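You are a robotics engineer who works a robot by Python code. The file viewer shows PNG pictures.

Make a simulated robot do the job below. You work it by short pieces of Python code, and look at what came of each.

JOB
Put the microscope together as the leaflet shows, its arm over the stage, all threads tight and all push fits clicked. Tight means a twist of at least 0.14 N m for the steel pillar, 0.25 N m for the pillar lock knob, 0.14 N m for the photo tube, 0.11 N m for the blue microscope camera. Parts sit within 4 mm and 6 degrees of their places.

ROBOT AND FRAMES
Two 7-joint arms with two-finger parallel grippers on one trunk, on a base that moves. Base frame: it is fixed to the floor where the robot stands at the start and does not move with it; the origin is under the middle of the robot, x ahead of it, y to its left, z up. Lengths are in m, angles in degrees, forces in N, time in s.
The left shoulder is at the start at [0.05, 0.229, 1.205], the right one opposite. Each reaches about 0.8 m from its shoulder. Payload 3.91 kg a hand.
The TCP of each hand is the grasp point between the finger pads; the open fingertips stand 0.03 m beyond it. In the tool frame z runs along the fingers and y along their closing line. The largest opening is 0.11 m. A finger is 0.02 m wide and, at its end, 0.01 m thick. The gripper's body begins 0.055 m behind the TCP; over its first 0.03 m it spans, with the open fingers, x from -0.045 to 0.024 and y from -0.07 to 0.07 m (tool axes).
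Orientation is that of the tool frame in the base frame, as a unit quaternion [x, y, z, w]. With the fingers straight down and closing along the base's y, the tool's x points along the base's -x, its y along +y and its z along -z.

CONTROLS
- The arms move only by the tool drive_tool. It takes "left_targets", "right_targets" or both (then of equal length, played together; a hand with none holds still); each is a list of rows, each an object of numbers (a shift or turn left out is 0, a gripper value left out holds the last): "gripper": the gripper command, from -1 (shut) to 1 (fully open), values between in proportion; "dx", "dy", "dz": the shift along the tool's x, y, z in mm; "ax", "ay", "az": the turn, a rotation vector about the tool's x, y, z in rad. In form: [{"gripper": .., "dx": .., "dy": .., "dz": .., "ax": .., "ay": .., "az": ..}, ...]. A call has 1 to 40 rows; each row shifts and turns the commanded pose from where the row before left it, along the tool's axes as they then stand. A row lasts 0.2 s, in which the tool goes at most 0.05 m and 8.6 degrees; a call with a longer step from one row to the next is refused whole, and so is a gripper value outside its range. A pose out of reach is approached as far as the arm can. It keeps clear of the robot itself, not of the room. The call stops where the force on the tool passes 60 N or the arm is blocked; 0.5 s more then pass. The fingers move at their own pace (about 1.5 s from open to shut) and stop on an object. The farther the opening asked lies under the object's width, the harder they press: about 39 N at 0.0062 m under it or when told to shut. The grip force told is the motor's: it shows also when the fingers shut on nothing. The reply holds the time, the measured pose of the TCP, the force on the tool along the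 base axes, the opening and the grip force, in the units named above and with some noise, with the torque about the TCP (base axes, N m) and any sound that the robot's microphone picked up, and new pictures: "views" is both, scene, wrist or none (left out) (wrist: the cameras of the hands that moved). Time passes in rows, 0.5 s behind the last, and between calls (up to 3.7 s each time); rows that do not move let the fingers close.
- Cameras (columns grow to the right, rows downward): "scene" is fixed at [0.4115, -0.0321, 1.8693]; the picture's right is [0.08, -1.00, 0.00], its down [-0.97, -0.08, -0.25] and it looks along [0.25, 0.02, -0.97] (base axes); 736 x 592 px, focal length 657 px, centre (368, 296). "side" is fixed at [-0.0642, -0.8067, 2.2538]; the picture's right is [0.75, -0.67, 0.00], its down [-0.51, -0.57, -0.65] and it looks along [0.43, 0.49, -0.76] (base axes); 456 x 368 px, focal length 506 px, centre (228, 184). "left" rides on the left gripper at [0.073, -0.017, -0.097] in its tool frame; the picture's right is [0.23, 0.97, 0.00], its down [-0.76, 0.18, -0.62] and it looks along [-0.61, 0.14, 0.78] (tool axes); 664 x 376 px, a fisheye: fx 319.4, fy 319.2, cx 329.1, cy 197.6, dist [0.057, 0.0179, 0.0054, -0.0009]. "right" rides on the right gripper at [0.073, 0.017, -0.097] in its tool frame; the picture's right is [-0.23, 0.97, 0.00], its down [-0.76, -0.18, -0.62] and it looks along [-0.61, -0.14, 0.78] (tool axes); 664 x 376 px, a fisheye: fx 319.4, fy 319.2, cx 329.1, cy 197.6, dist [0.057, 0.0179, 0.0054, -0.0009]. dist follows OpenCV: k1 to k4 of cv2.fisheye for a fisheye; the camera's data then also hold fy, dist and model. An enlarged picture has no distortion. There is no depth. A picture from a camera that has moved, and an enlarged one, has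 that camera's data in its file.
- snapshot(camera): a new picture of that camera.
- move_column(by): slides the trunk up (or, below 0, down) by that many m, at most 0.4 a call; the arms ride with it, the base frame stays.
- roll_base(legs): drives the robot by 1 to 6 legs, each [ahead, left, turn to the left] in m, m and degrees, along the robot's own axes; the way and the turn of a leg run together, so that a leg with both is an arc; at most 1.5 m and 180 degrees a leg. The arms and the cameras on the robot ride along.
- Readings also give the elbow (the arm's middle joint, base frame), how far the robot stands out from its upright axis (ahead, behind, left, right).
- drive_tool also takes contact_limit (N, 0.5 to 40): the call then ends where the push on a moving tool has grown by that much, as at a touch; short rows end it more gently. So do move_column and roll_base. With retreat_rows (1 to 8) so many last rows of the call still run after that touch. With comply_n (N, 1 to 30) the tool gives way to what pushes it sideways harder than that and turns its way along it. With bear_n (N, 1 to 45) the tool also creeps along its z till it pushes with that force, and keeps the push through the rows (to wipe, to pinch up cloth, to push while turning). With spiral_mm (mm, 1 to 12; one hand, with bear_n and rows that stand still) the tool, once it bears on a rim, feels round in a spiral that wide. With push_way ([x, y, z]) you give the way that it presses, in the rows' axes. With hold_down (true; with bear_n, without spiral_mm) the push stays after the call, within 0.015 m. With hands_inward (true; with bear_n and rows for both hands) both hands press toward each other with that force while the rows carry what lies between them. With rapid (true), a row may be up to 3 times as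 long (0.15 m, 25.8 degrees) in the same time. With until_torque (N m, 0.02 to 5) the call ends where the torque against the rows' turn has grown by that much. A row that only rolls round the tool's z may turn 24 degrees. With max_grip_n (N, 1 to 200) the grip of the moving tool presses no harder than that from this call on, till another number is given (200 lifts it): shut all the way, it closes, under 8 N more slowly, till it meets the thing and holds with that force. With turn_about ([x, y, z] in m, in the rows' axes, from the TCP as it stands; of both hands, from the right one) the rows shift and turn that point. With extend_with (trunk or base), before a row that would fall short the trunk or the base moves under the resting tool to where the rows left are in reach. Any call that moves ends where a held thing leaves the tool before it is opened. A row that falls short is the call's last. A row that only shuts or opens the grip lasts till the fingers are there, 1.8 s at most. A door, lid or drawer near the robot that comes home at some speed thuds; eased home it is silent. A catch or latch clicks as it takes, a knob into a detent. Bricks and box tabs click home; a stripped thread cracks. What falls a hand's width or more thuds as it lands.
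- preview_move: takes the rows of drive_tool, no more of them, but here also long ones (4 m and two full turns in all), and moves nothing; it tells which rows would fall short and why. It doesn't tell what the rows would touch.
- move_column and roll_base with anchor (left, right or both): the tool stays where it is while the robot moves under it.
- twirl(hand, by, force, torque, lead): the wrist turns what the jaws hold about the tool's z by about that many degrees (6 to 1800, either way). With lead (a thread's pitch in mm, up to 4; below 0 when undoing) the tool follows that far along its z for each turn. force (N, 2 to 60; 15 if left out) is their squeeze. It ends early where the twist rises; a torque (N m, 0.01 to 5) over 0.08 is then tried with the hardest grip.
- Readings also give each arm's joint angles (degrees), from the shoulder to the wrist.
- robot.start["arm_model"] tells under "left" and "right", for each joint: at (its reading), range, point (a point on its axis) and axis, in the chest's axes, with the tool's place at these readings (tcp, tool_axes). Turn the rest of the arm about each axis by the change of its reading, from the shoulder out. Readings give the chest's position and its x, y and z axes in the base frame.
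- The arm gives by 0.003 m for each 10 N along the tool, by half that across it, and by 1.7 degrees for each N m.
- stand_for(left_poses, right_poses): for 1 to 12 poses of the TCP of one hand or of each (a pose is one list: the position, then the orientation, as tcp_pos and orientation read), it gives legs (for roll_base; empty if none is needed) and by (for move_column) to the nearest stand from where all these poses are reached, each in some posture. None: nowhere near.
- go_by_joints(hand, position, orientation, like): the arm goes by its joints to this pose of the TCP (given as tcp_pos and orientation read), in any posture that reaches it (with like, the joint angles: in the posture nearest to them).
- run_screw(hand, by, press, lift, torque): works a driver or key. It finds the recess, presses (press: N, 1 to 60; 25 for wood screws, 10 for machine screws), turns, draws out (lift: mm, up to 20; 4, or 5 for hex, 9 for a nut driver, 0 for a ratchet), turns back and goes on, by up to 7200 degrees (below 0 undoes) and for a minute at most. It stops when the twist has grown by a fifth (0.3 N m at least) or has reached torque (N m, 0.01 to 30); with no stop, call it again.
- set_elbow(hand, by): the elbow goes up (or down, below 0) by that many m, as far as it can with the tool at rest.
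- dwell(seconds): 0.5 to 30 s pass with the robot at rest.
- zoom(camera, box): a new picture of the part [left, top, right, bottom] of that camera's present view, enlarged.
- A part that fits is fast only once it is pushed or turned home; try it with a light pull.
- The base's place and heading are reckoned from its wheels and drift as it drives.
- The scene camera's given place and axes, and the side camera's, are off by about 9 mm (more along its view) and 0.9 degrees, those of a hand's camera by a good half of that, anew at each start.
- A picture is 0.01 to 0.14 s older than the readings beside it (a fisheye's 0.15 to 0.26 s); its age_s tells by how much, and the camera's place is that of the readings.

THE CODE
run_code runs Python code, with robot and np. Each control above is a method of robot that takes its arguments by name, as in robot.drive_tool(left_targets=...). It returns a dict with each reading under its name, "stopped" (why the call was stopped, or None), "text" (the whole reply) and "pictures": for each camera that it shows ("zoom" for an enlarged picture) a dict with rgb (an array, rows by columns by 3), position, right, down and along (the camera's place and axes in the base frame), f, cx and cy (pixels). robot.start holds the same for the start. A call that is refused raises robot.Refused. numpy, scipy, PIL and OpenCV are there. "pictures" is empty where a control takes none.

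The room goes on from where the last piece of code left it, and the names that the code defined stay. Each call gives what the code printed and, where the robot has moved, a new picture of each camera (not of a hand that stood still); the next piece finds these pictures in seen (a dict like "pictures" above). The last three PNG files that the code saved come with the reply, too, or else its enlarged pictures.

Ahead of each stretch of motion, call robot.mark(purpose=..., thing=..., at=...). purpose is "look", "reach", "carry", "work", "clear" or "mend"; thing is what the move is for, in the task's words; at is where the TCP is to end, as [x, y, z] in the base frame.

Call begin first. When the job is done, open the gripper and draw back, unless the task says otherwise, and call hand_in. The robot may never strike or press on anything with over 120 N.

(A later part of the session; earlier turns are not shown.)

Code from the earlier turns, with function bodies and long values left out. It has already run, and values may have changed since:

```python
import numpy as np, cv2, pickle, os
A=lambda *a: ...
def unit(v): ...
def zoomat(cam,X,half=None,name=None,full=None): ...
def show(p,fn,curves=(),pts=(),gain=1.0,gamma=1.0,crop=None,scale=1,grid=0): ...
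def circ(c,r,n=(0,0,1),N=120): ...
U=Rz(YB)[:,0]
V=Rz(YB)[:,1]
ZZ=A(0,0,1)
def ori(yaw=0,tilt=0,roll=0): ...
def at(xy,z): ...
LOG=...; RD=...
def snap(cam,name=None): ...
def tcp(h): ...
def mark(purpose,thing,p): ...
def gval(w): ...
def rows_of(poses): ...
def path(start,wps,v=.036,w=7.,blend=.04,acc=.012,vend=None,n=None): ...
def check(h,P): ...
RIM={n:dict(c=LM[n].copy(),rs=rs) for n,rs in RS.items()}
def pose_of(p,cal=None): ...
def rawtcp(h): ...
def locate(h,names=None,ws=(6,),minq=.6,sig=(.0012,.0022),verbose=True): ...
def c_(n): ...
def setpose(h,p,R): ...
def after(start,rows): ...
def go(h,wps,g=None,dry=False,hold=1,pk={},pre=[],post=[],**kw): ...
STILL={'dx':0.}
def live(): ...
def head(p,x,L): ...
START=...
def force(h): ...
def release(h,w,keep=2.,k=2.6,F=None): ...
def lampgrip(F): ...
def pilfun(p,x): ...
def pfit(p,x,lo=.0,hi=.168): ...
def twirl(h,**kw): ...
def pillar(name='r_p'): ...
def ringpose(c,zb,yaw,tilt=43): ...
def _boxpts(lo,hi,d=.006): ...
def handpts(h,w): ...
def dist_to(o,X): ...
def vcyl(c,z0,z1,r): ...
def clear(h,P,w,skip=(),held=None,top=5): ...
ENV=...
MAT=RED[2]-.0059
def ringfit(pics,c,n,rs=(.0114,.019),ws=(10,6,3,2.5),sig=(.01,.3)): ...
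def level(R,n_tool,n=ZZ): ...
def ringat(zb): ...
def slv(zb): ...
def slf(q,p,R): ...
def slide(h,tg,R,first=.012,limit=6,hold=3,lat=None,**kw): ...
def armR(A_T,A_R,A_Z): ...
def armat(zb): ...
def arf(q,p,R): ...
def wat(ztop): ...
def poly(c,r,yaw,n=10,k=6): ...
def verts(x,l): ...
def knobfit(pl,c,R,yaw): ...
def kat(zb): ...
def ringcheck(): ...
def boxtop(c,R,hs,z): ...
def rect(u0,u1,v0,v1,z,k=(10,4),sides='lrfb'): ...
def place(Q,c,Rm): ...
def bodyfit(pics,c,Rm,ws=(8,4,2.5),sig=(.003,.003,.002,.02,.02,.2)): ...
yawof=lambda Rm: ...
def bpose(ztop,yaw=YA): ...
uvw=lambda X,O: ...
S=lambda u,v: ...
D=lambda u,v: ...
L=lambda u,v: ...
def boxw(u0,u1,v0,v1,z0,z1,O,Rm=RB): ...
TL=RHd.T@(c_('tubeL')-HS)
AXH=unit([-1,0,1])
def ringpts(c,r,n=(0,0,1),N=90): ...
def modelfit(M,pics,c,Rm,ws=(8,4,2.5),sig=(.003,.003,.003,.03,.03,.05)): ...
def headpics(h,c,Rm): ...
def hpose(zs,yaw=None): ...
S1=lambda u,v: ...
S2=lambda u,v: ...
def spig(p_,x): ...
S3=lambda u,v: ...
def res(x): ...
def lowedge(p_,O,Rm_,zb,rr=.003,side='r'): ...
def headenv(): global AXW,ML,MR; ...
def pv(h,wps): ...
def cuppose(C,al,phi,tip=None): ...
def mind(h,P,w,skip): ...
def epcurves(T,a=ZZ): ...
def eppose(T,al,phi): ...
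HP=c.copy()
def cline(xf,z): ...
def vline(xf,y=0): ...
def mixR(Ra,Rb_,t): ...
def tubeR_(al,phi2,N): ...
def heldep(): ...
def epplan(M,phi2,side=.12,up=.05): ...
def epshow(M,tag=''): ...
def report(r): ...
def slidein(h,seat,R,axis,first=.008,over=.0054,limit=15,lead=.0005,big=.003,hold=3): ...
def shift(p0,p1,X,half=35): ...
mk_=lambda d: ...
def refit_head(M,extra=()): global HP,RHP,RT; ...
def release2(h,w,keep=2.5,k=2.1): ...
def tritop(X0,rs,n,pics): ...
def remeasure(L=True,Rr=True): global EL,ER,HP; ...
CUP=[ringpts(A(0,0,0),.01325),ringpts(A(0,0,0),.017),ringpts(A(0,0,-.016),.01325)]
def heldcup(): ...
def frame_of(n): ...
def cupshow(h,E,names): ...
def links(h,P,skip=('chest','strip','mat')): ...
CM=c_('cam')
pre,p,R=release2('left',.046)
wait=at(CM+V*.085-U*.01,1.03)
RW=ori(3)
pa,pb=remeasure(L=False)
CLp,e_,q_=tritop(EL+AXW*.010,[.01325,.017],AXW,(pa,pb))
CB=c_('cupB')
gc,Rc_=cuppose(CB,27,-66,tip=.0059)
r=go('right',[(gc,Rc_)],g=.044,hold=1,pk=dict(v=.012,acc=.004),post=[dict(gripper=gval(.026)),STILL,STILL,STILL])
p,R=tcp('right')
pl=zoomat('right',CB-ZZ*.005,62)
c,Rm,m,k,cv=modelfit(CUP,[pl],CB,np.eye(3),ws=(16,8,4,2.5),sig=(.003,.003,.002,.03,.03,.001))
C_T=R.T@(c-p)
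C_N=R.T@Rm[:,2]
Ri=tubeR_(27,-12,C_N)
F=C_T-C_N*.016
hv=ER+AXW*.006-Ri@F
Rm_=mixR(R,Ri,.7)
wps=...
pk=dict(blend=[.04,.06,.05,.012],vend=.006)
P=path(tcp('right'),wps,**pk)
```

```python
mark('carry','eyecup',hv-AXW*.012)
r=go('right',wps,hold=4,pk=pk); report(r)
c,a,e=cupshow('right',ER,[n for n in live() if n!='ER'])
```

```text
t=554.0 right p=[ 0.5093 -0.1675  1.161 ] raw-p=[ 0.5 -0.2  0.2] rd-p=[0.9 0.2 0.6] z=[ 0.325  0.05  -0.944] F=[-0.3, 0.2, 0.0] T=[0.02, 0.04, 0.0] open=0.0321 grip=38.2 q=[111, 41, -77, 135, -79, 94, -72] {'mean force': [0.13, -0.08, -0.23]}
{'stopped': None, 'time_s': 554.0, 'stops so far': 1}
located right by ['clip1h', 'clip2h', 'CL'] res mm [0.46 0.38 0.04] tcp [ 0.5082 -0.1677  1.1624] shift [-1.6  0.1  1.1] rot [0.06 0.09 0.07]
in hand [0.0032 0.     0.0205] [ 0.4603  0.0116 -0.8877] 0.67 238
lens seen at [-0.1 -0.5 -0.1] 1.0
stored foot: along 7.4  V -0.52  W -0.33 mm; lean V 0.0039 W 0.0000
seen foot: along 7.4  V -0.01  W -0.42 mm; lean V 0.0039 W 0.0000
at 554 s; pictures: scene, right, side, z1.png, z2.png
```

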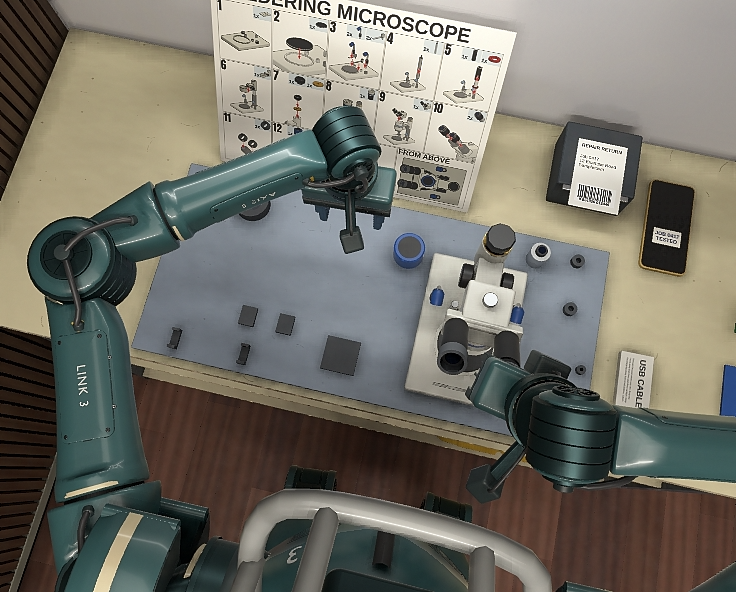

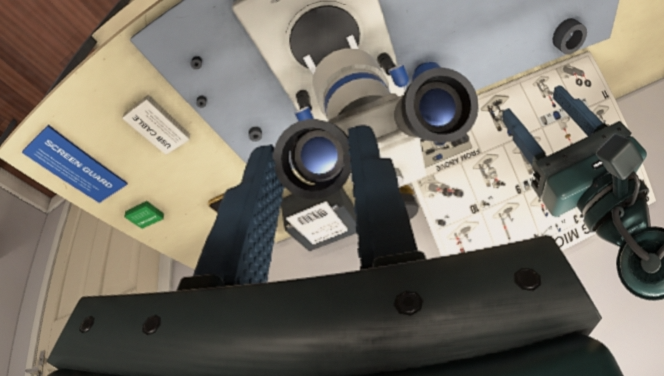

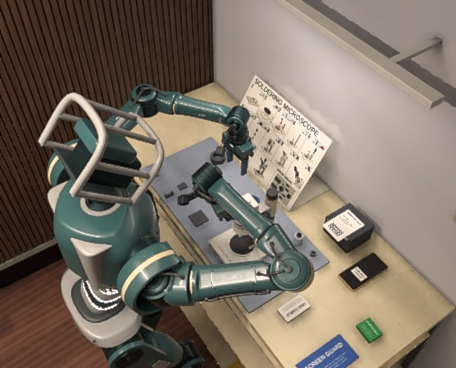

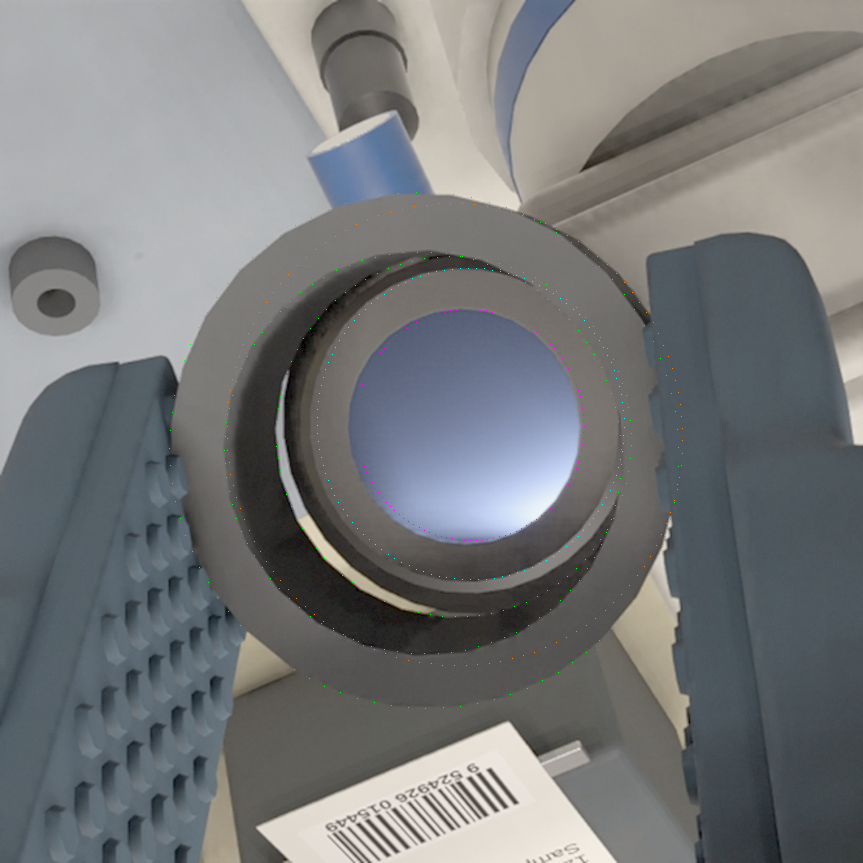

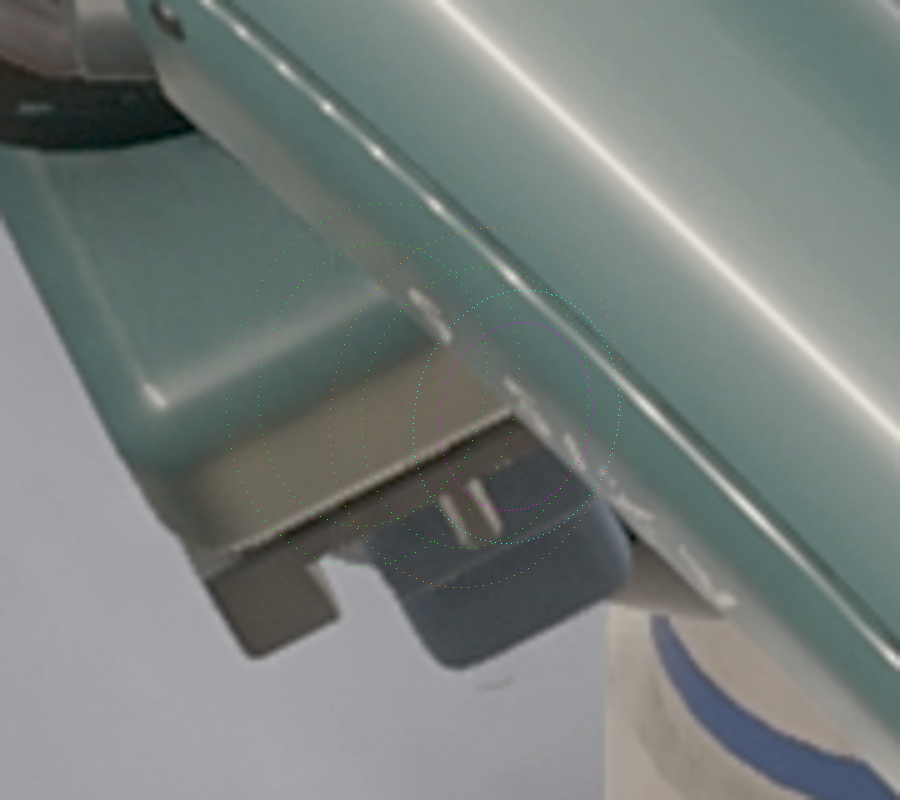

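```python
p,R=tcp('right'); C_T=R.T@(c-p); C_N=R.T@a; Ri=level(R,C_N,AXW)
seat=(.25*ER+.75*e)+AXW*.010-Ri@C_T
mark('work','eyecup',seat)
r=slidein('right',seat,Ri,-AXW,first=.008,over=.0056,limit=16,big=.002)
c,a,e=cupshow('right',ER,[n for n in live() if n not in('ER','CL')])
```

```text
STOP: None {'heard': 'snap'}
t=557.2 right p=[ 0.5184 -0.1693  1.1524] raw-p=[ 0. -0.  0.] rd-p=[-1.7 -0.3  0.1] z=[ 0.326  0.054 -0.944] F=[-9.7, -0.7, 11.8] T=[-0.1, 0.01, -0.04] open=0.0321 grip=38.0 q=[109, 41, -78, 134, -82, 93, -73] {'mean force': [-9.69, -0.72, 11.89]}
{'stopped': None, 'time_s': 557.2, 'heard': 'snap', 'stops so far': 1}
located right by ['clip1h', 'clip2h'] res mm [0.39 0.34] tcp [ 0.5167 -0.1686  1.1546] shift [-1.6  0.6  2.2] rot [-0.06  0.01  0.14]
in hand [0.0032 0.     0.0205] [ 0.4634  0.0109 -0.8861] 0.69 236
lens seen at [ 0.7 -0.1  0.7] 1.0
stored foot: along -4.2  V 0.09  W -1.01 mm; lean V 0.0008 W 0.0055
seen foot: along -4.2  V 0.17  W -0.06 mm; lean V 0.0008 W 0.0055
at 557 s; pictures: scene, right, side, z1.png, z2.png
```

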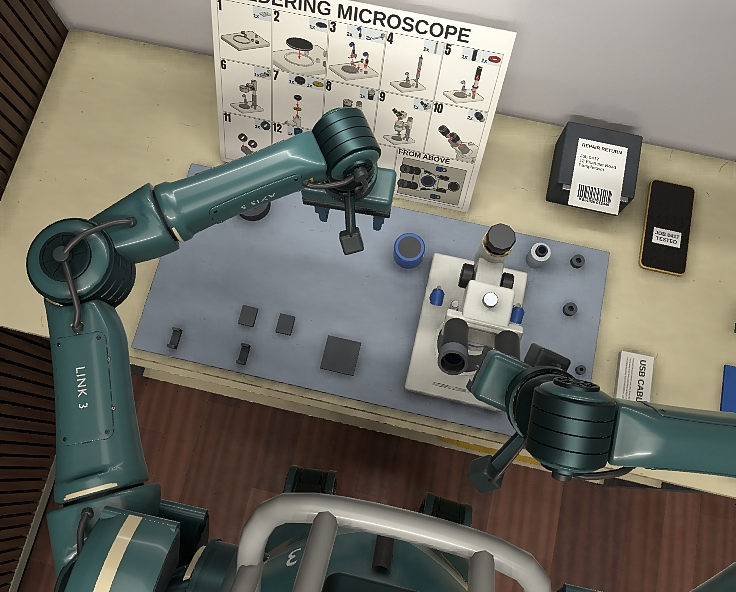

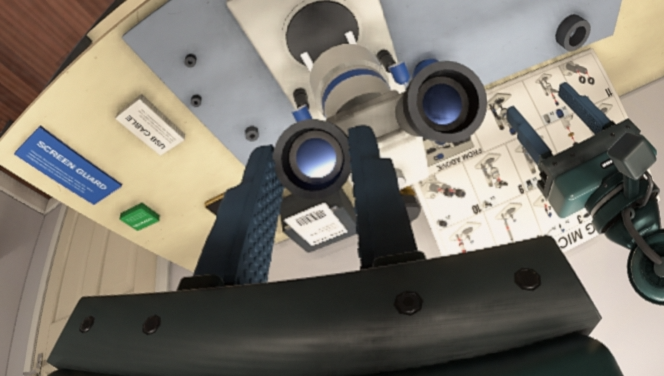

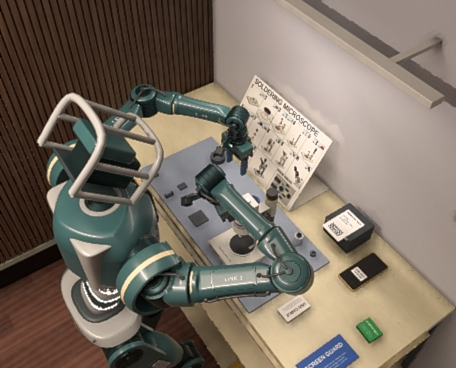

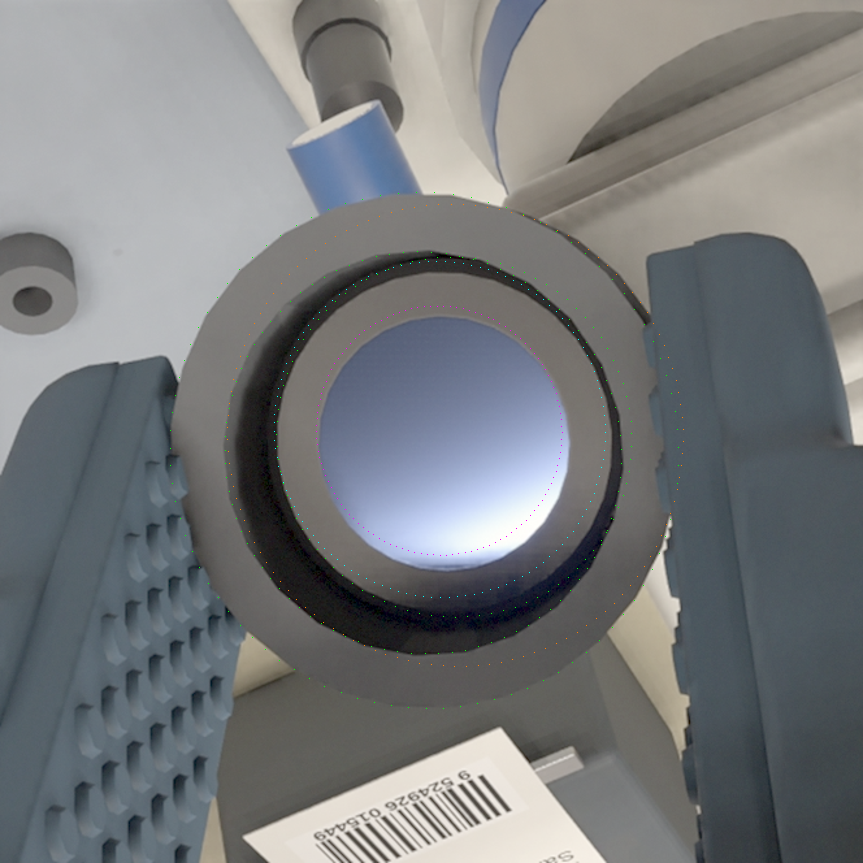

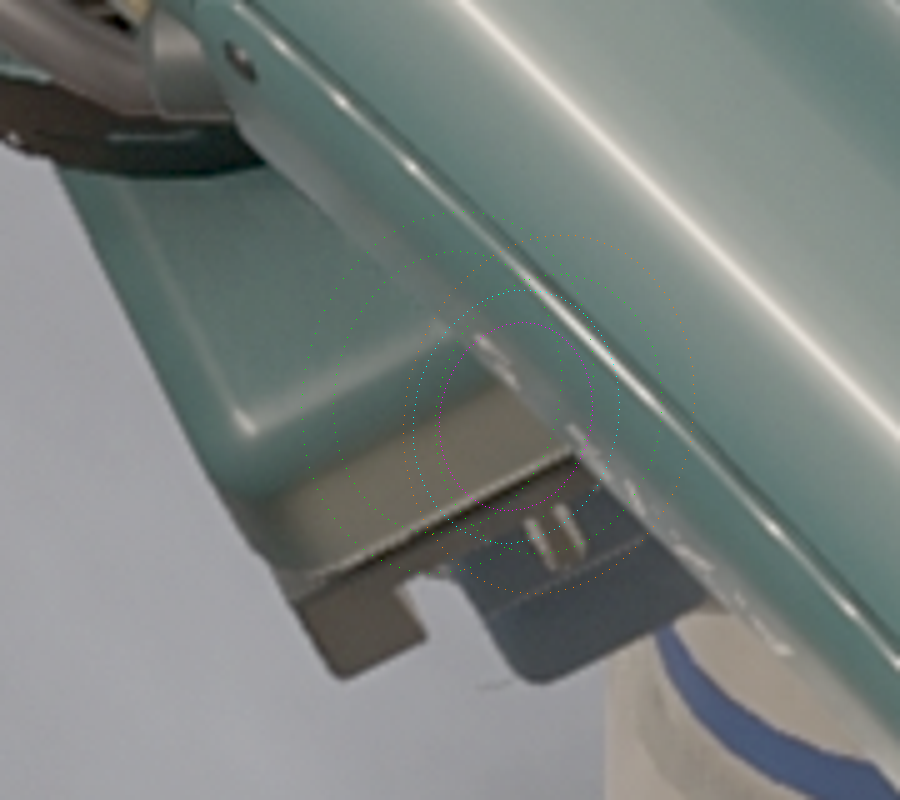

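```python
for n_ in('clip1h','clip2h'): RIM[n_]['gone']=True
ENV['cupR']=('cyl',ER-AXW*.006,ER+AXW*.010,.017)
setpose('right',*rawtcp('right'))
PS=c_('ptubeS'); gp=PS+A(0,0,.007)
for yaw in(20,10,0,-10,-20,-40,-60,-90):
    print(yaw,clear('right',[(gp,ori(yaw)),(gp+A(0,0,.05),ori(yaw)),(gp+A(0,0,.1),ori(yaw))],.046,skip=('ptube',),top=4))
```

```text
20 clear: armT 11 (body@0.5), knobP 11 (body@1.5), washer 12 (body@1.5), sleeve 12 (body@0)
10 clear: armT 12 (body@0), knobP 12 (body@1), sleeve 13 (body@0), washer 13 (body@1.5)
0 clear: armK 5 (camera@0), mat 14 (finger@0), armT 19 (body@0), knobP 20 (body@1)
-10 clear: armK -11 (camera@0), armB 11 (camera@0), mat 14 (finger@0), armT 15 (camera@0)
-20 clear: armK -7 (camera@0.5), armB -3 (camera@0), armT 1 (camera@0), washer 2 (camera@1)
-40 clear: armT -17 (camera@0), knobP -9 (camera@1), pillar -8 (camera@0), washer -2 (camera@1)
-60 clear: armT -7 (camera@0), knobP -7 (camera@1), washer -2 (camera@1), pillar 2 (camera@0)
-90 clear: base 2 (finger@0), mat 14 (finger@0), armK 21 (body@1), parcel 23 (body@0)
at 557 s; pictures: none, as the robot has not moved
```

```python
RP=ori(11); hv=gp+A(0,0,.024)
pre,p,R=release2('right',.046)
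wps=[(p-R[:,2]*.036,R),(p-R[:,2]*.036-V*.095+U*.05,mixR(R,RP,.45)),(at(gp,1.04)-V*.035,RP),(gp+A(0,0,.06)-V*.004,RP),(hv,RP)]
pk=dict(blend=[.012,.05,.05,.025],vend=.008)
P=path(after(START['right'],pre),wps,**pk); print(len(P),clear('right',P,.046,top=9),links('right',P),check('right',P))
mark('reach','photo tube',gp)
r=go('right',wps,pre=pre,hold=4,pk=pk); report(r)
o=locate('right',[n for n in live() if n not in('CL','ER','hstudP')],ws=(8,))
pl=zoomat('right',PS-ZZ*.01,70); show(pl,'z1.png',[circ(PS,.015),circ(c_('ptube'),.0059),circ(at(PS,MAT),.015),circ(c_('ptube')-ZZ*.001,.008)],gamma=.7,scale=1.3)
pa,pb=remeasure(L=False,Rr=False)
CLp,e_,q_=tritop(CLp,[.01325,.017],AXW,(pa,pb)); CRp,e2,q2=tritop(ER+AXW*.010,[.01325,.017],AXW,(pa,pb)); print(uvw(CLp,HP),uvw(CRp,HP),e_,q_,e2,q2,'expected',(TL+AXH*.042)*1000)
RIM['ER']['gone']=True; RIM['CL']['c']=CLp; RIM['CR']=dict(c=CRp,rs=[.01325,.017],n=AXW.copy())
cv=[circ(CLp,.017,AXW),circ(CRp,.017,AXW),circ(HP,.008)]
show(pa,'z2.png',cv,scale=1.4,gamma=.6)
```

```text
20 clear: cupR 6 (finger@0), ptube 7 (finger@17.5), epR 7 (finger@0), cupL 10 (finger@0), armT 11 (body@19), epL 11 (finger@0), knobP 14 (body@16.5), washer 14 (body@16.5), sleeve 15 (body@19) forearm: knobP 48, washer 60, armT 61 elbow [ 0.5  -0.41  1.18] model: margin 10 err 0.0 elbow z>=1.17 q=[  85.   25.  -97.   66.  -91.   80. -149.]
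t=562.5 right p=[ 0.7543 -0.2579  0.9295] raw-p=[-0.4 -0.8  1. ] rd-p=[-0.6 -0.1  0.1] z=[ 0.002 -0.002 -1.   ] F=[0.7, 0.2, 1.1] T=[-0.03, -0.01, -0.01] open=0.0456 grip=0.0 q=[81, 26, -91, 67, -96, 83, -148] {'mean force': [0.08, -0.07, 0.0]}
{'stopped': None, 'time_s': 562.5, 'stops so far': 1}
located right by ['ptube', 'ptubeS'] res mm [0.08 0.08] tcp [ 0.7534 -0.2579  0.9303] shift [-0.5  0.8 -0.2] rot [0.01 0.02 0.01]
stud [14.8 -0.8 52. ] [0.07 0.07] [np.float64(1.0), np.float64(1.0)]
[-91.8  32.4  34.7] [-93.1 -29.2  34.6] [0.04 0.04] [np.float64(0.97), np.float64(0.95)] [0.02 0.02] [np.float64(0.92), np.float64(0.94)] expected [-91.732   31.0958  34.6257]
at 563 s; pictures: scene, right, side, z1.png, z2.png
```

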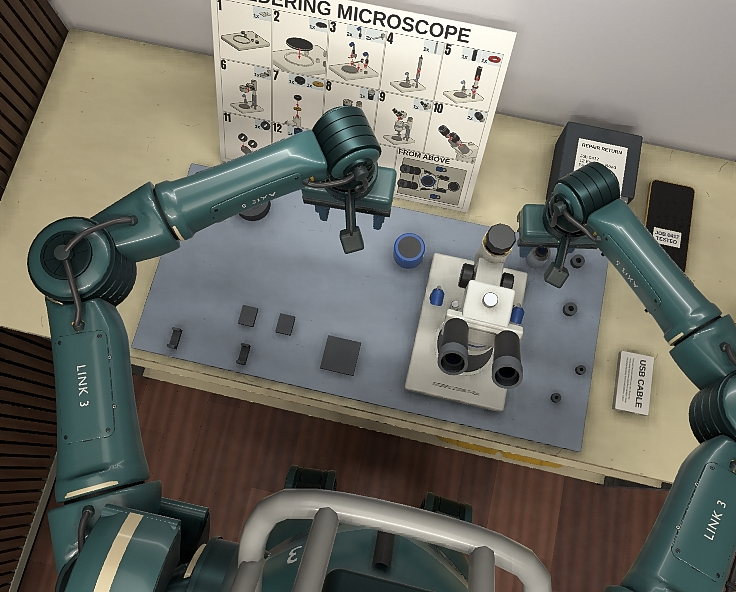

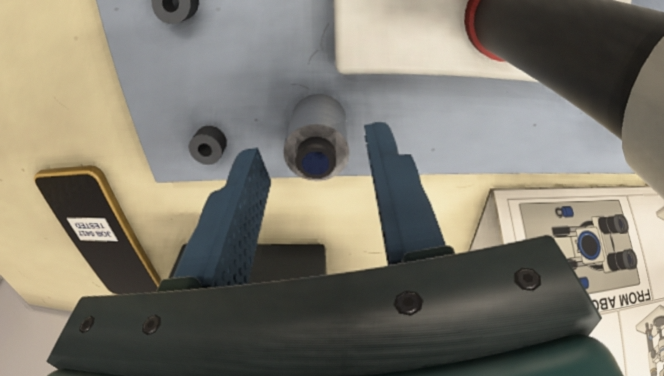

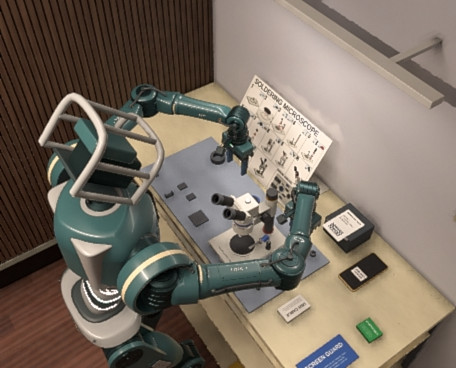

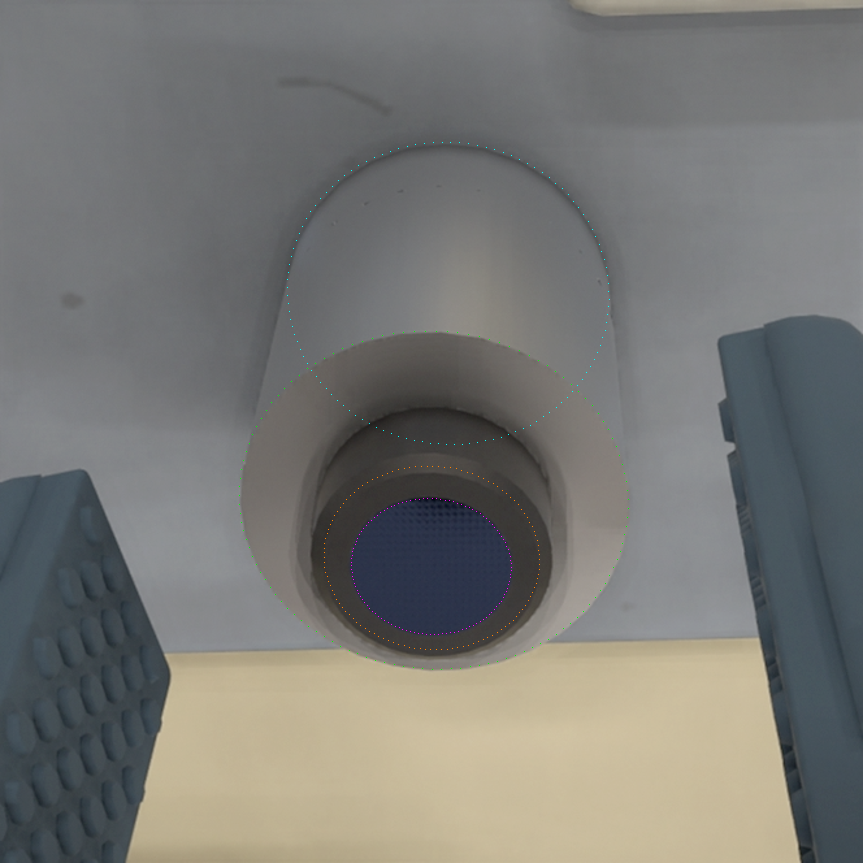

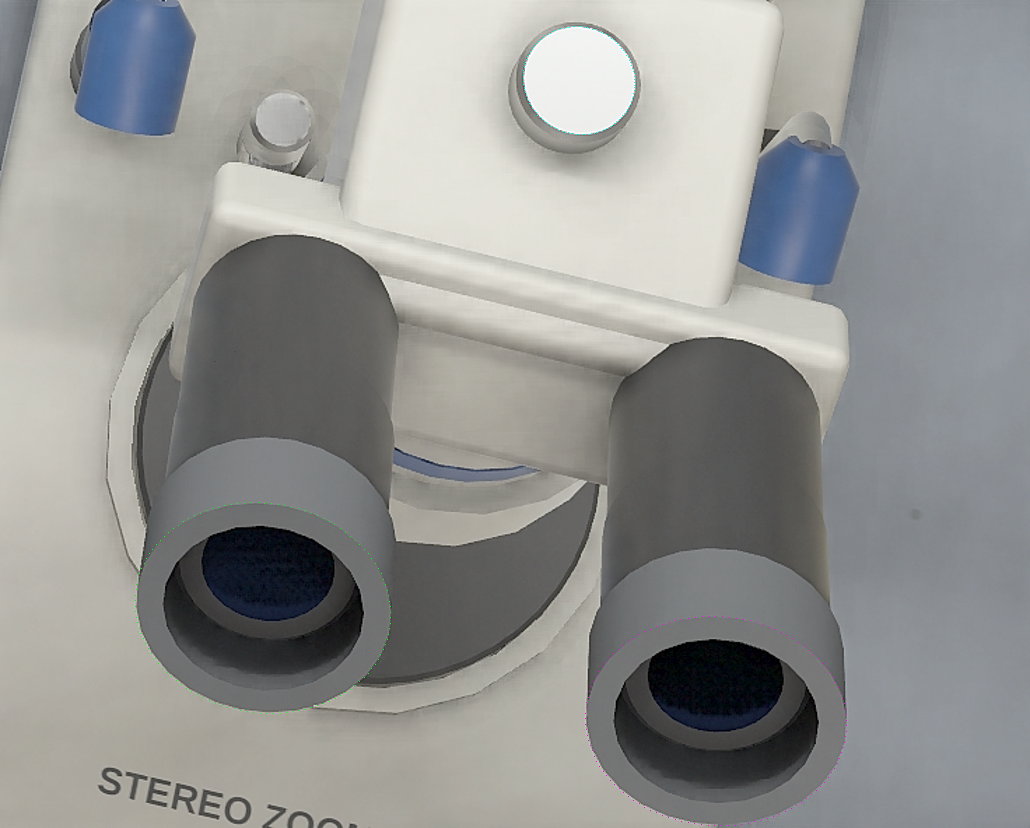

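```python
ENV['cupL']=('cyl',CLp-AXW*.016,CLp,.017); ENV['cupR']=('cyl',CRp-AXW*.016,CRp,.017)
r=go('right',[(gp,RP)],g=.040,hold=1,pk=dict(v=.012,acc=.005),post=[dict(gripper=gval(.022)),STILL,STILL,STILL]); report(r)
P0,T0=ringpts(A(0,0,-.038),.015); 
p,R=tcp('right'); mk=P0@unit((pose_of(snap('right'))[0]-PS)*A(1,1,0))>.005
PTM=[ringpts(A(0,0,0),.015),ringpts(A(0,0,.0083),.0059),(P0[mk],T0[mk])]
pl=zoomat('right',PS-ZZ*.012,80)
c,Rm,m,k,cv=modelfit(PTM,[pl],PS,np.eye(3),ws=(16,8,4,2.5),sig=(.003,.003,.001,.02,.02,.001)); print('tube',(c-PS)*1000,Rm[:,2],m,k)
P_T=R.T@(c-p); P_R=R.T@Rm; print(P_T,P_R[:,2],R.T@ZZ)
show(pl,'z1.png',[cv],gamma=.7,scale=1.3)
RIM['ptube']['gone']=True; RIM['ptubeS']['gone']=True; ENV.pop('ptube',None)
P_N=unit(P_R[:,2]+R.T@ZZ); P_F=P_T-P_N*.038
for yaw in(11,25,0):
    Rt=level(ori(yaw),P_N); hv=HP+ZZ*.005-Rt@P_F
    wps=[(at(p,1.0)-V*.012,R),(at(p,hv[2]+.015)-V*.005-U*.04,R),(hv+A(0,0,.014),Rt),(hv,Rt)]
    pk=dict(blend=[.05,.05,.014],vend=.006)
    P=path(tcp('right'),wps,**pk); print(len(P),clear('right',P,.03,held=circ(P_F,.015),top=8,skip=('mat',)),links('right',P)); print('  ',check('right',P),robot.preview_move(right_targets=rows_of(P))['text'][:200])
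```

```text
t=564.9 right p=[ 0.7544 -0.2577  0.9052] raw-p=[-0.2  0.1 -0.4] rd-p=[-0.2 -0.1  0.5] z=[ 0.001 -0.002 -1.   ] F=[-1.0, 0.1, 0.1] T=[0.0, 0.01, 0.01] open=0.0286 grip=38.2 q=[79, 25, -91, 65, -97, 80, -149] {'mean force': [0.18, 0.06, 0.15]}
{'stopped': None, 'time_s': 564.9, 'stops so far': 1}
tube [ 0.4709 -0.163  -0.6568] [-0.0095  0.0001  1.    ] 0.44 209
[-0.0005 -0.0002  0.0076] [ 0.0089 -0.0011 -1.    ] [-0.0006 -0.0017 -1.    ]
18 clear: hstud 8 (held@17), armT 11 (body@0), sleeve 12 (body@0), head 13 (held@17), knobP 16 (body@3), washer 16 (body@3), headP 17 (held@17), armK 19 (camera@0) forearm: knobP 39, washer 47, armT 48 elbow [ 0.46 -0.41  1.34]
   model: margin 20 err 0.0 elbow z>=1.16 q=[ 119.   26. -101.   99.  -64.   89. -120.] every row is in reach
18 clear: hstud 8 (held@17), armT 11 (body@0), sleeve 12 (body@0), head 13 (held@17), knobP 16 (body@3), washer 16 (body@3), headP 17 (held@17), armK 19 (camera@0) forearm: knobP 39, washer 47, armT 48 elbow [ 0.47 -0.41  1.33]
   model: margin 20 err 0.0 elbow z>=1.16 q=[ 117.   27.  -99.   99.  -66.   90. -133.] every row is in reach
18 clear: hstud 8 (held@17), armT 11 (body@0), sleeve 12 (body@0), head 13 (held@17), knobP 16 (body@3), washer 16 (body@3), headP 17 (held@17), armK 19 (camera@0) forearm: knobP 39, washer 47, armT 48 elbow [ 0.46 -0.41  1.34]
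   model: margin 21 err 0.0 elbow z>=1.16 q=[ 120.   26. -102.   99.  -64.   88. -109.] every row is in reach
at 565 s; pictures: scene, right, side, z1.png
```

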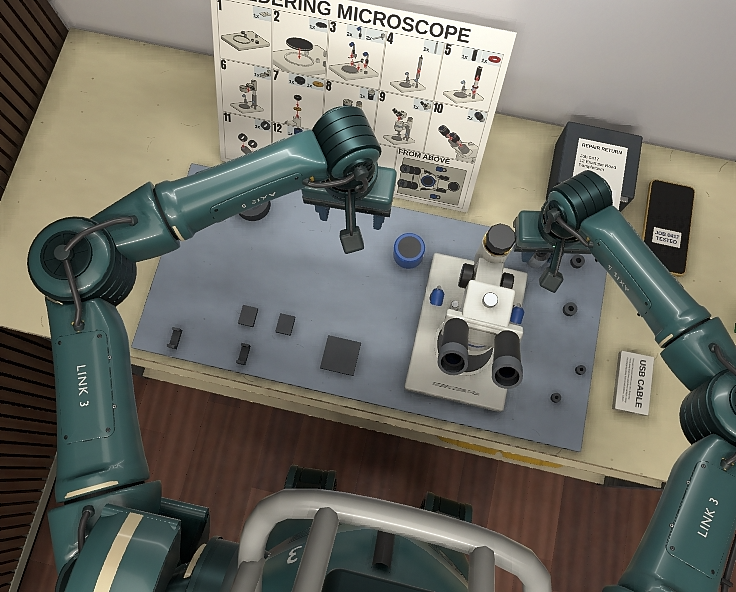

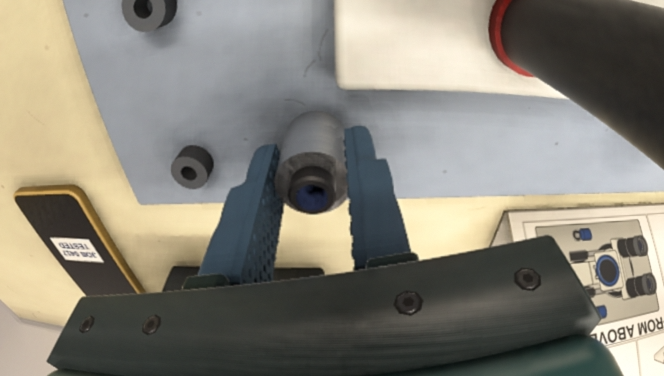

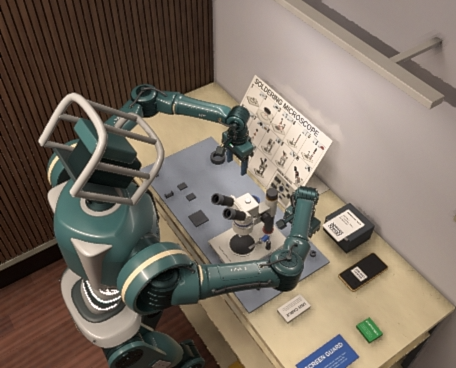

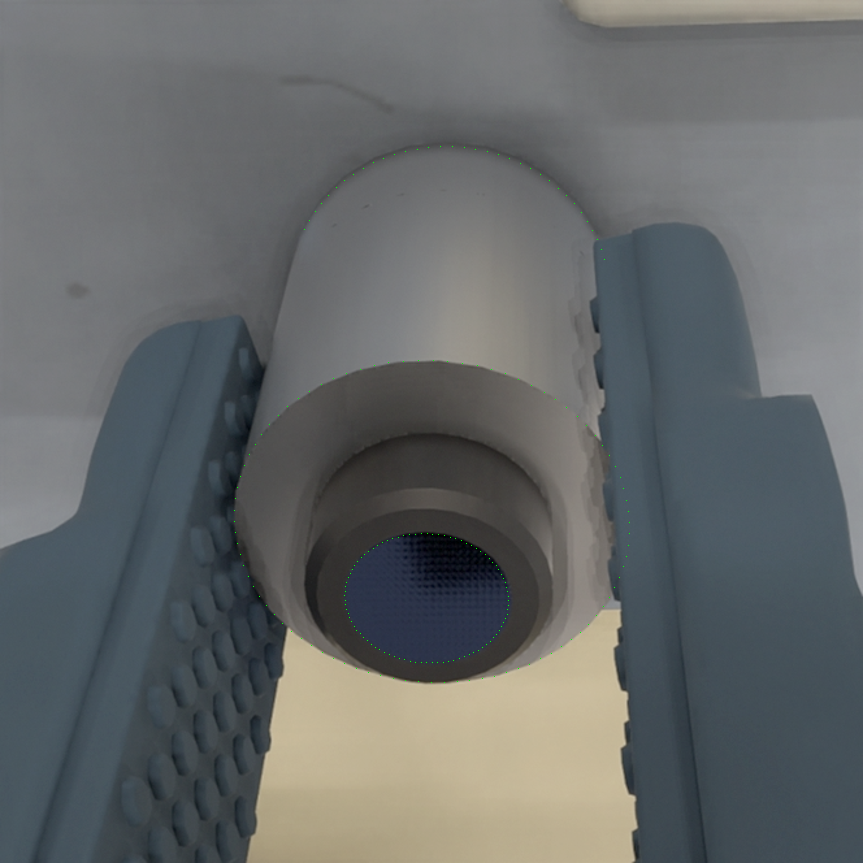

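```python
P_T=A(-.0002,-.0002,.0072); P_N=unit([.002,-.0014,-1]); P_F=P_T-P_N*.038
Rt=level(ori(11),P_N); hv=HP+ZZ*.005-Rt@P_F
wps=[(at(p,1.0)-V*.014,R),(at(p,hv[2]+.02)-V*.005-U*.04,R),(hv+A(0,0,.014),Rt),(hv,Rt)]
mark('carry','photo tube',hv-ZZ*.009)
r=go('right',wps,hold=4,pk=pk); report(r)
o=locate('right',[n for n in live() if n not in('hstudP',)],ws=(8,))
def ptshow(M,P_T,P_N,ln,tgt,h='right',half=80,rf=.015):
    p,R=tcp(h); T=p+R@P_T; pl=zoomat(h,T-ZZ*ln*.45,half); 
    c,Rm,m,k,cv=modelfit(M,[pl],T,level(np.eye(3),A(0,0,1),R@P_N),ws=(8,4,2.5),sig=(.002,.002,.0003,.005,.005,.001)); a=Rm[:,2]
    print('in hand',R.T@(c-p),R.T@a,m,k,'foot',uvw(c-a*ln,tgt),'lean',a.round(4))
    cvs=[cv,circ(tgt,.008),circ(tgt-ZZ*.008,.009),circ(c-a*ln,rf,a)]
    show(pl,'z1.png',cvs,gamma=.7,scale=1.3); show(zoomat('side',tgt+ZZ*.015,38),'z2.png',cvs,gamma=.7,crop=(128,84,328,284),scale=4.5)
    return c,a
c,a=ptshow(PTM,P_T,P_N,.038,HP)
```

```text
STOP: stopped in row 10 (right hand): the held thing left the tool; the commanded pose is now the measured one {}
t=567.2 right p=[ 0.7268 -0.2603  1.1144] raw-p=[0. 0. 0.] rd-p=[-1.8  0.   1.8] z=[-0.006 -0.003 -1.   ] F=[0.7, -0.3, -0.3] T=[-0.04, 0.02, 0.0] open=0.0218 grip=0.0 q=[98, 30, -84, 75, -85, 102, -144] 
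{'stopped': 'stopped in row 10 (right hand): the held thing left the tool; the commanded pose is now the measured one', 'time_s': 567.2, 'stops so far': 1}
locate: nothing seen {'cam': np.float64(0.39)}
in hand [-0.0007 -0.0005  0.0082] [-0.006   0.0074 -1.    ] 1.22 87 foot [123.9 -93.5 -29.6] lean [0.0114 0.0108 0.9999]
at 567 s; pictures: scene, right, side, z1.png, z2.png
```

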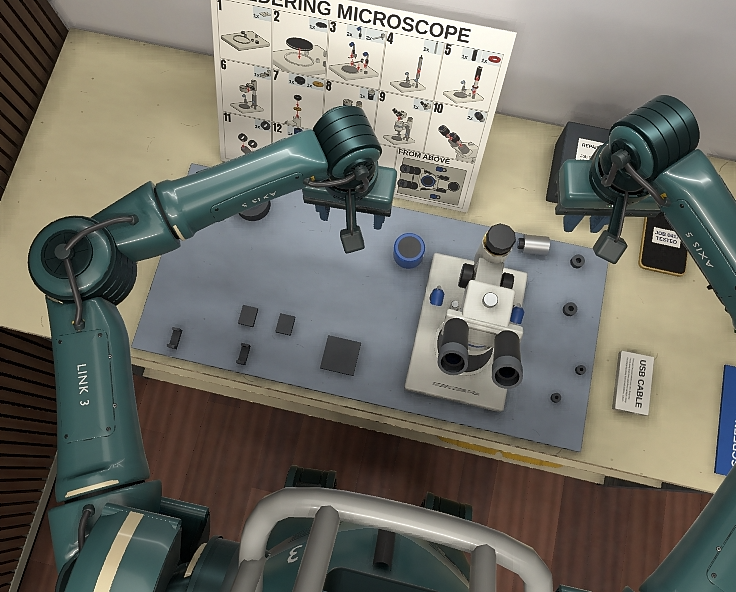

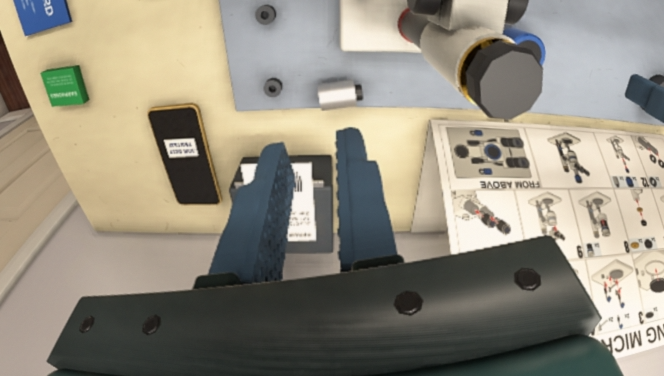

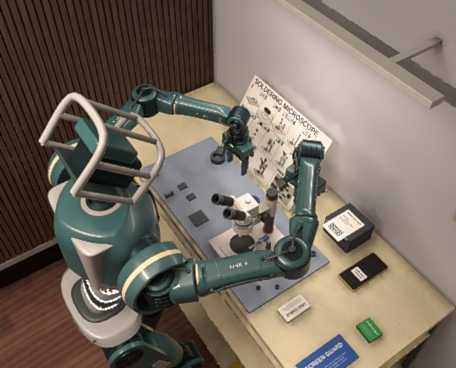

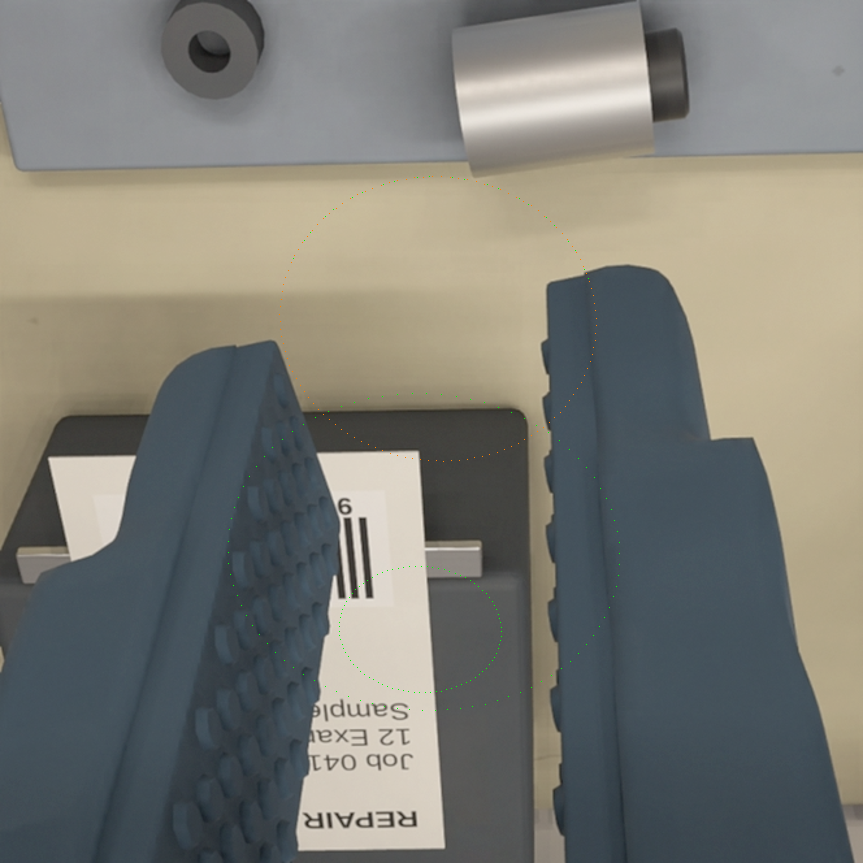

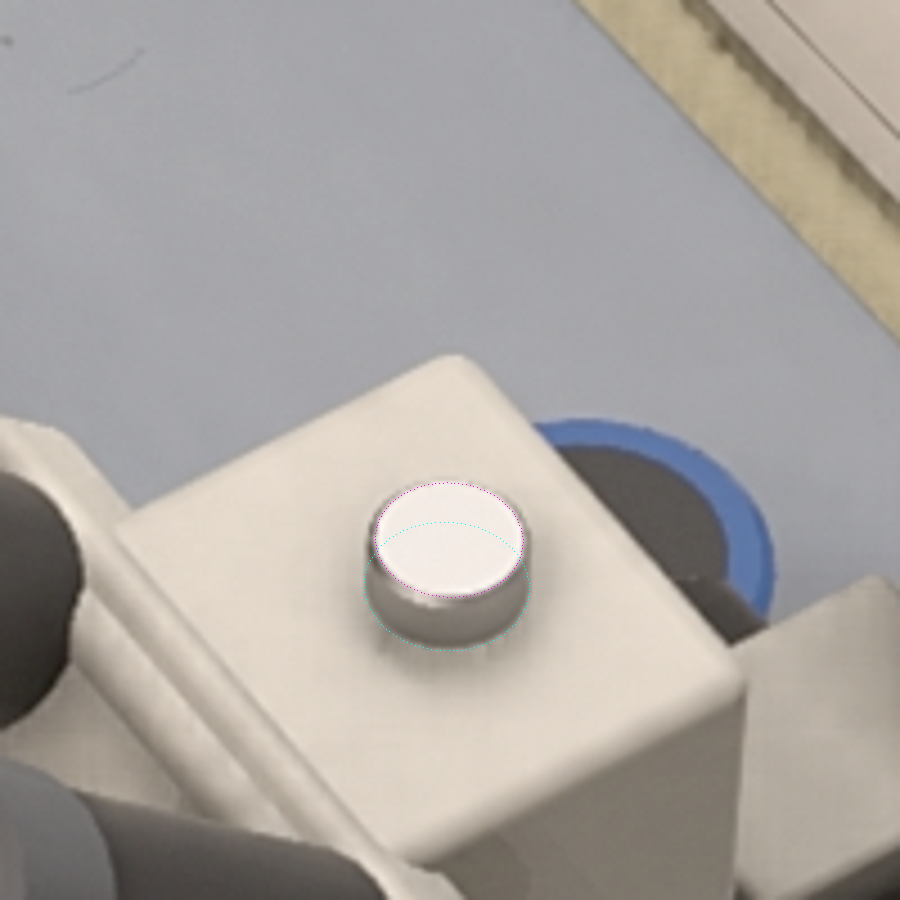

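```python
print(LOG[-1]['text'][:260]); print(LOG[-1]['text'][-300:])
pr=zoomat('right',A(.77,-.25,.875),56,'f_r'); ps=zoomat('scene',A(.77,-.25,.875),62,'f_s'); pd=zoomat('side',A(.77,-.25,.875),38,'f_d'); pl=zoomat('left',A(.77,-.25,.875),56,'f_l')
show(pr,'z1.png',gamma=.8,grid=50,scale=1.3); show(ps,'z2.png',gamma=.8,grid=50,scale=1.3); show(pd,'z3.png',gamma=.8,grid=50,scale=2)
```

```text
time_s: 567.2
left_tcp_pos: [0.745, 0.0283, 1.0306]
left_orientation: [0.045, 0.999, 0.003, 0.0]
left_contact_force: [0.0, -0.4, 0.1]
left_wrist_torque: [0.01, -0.01, 0.02]
left_opening: 0.0641
left_grasp_force: 0.0
left_joint angles: [93.1, 27.4, -91.7, 81.9,
-0.0211, -7.4]
stands out: [0.593, 0.295, 0.417, 0.432]
chest position: [0.2107, -0.0261, 1.2034]
chest axes: [[0.9919, -0.127, -0.0001], [0.127, 0.9919, 0.0], [0.0001, 0.0, 1.0]]
stops so far: 1
stopped in row 10 (right hand): the held thing left the tool; the commanded pose is now the measured one
at 567 s; pictures: z1.png, z2.png, z3.png
```

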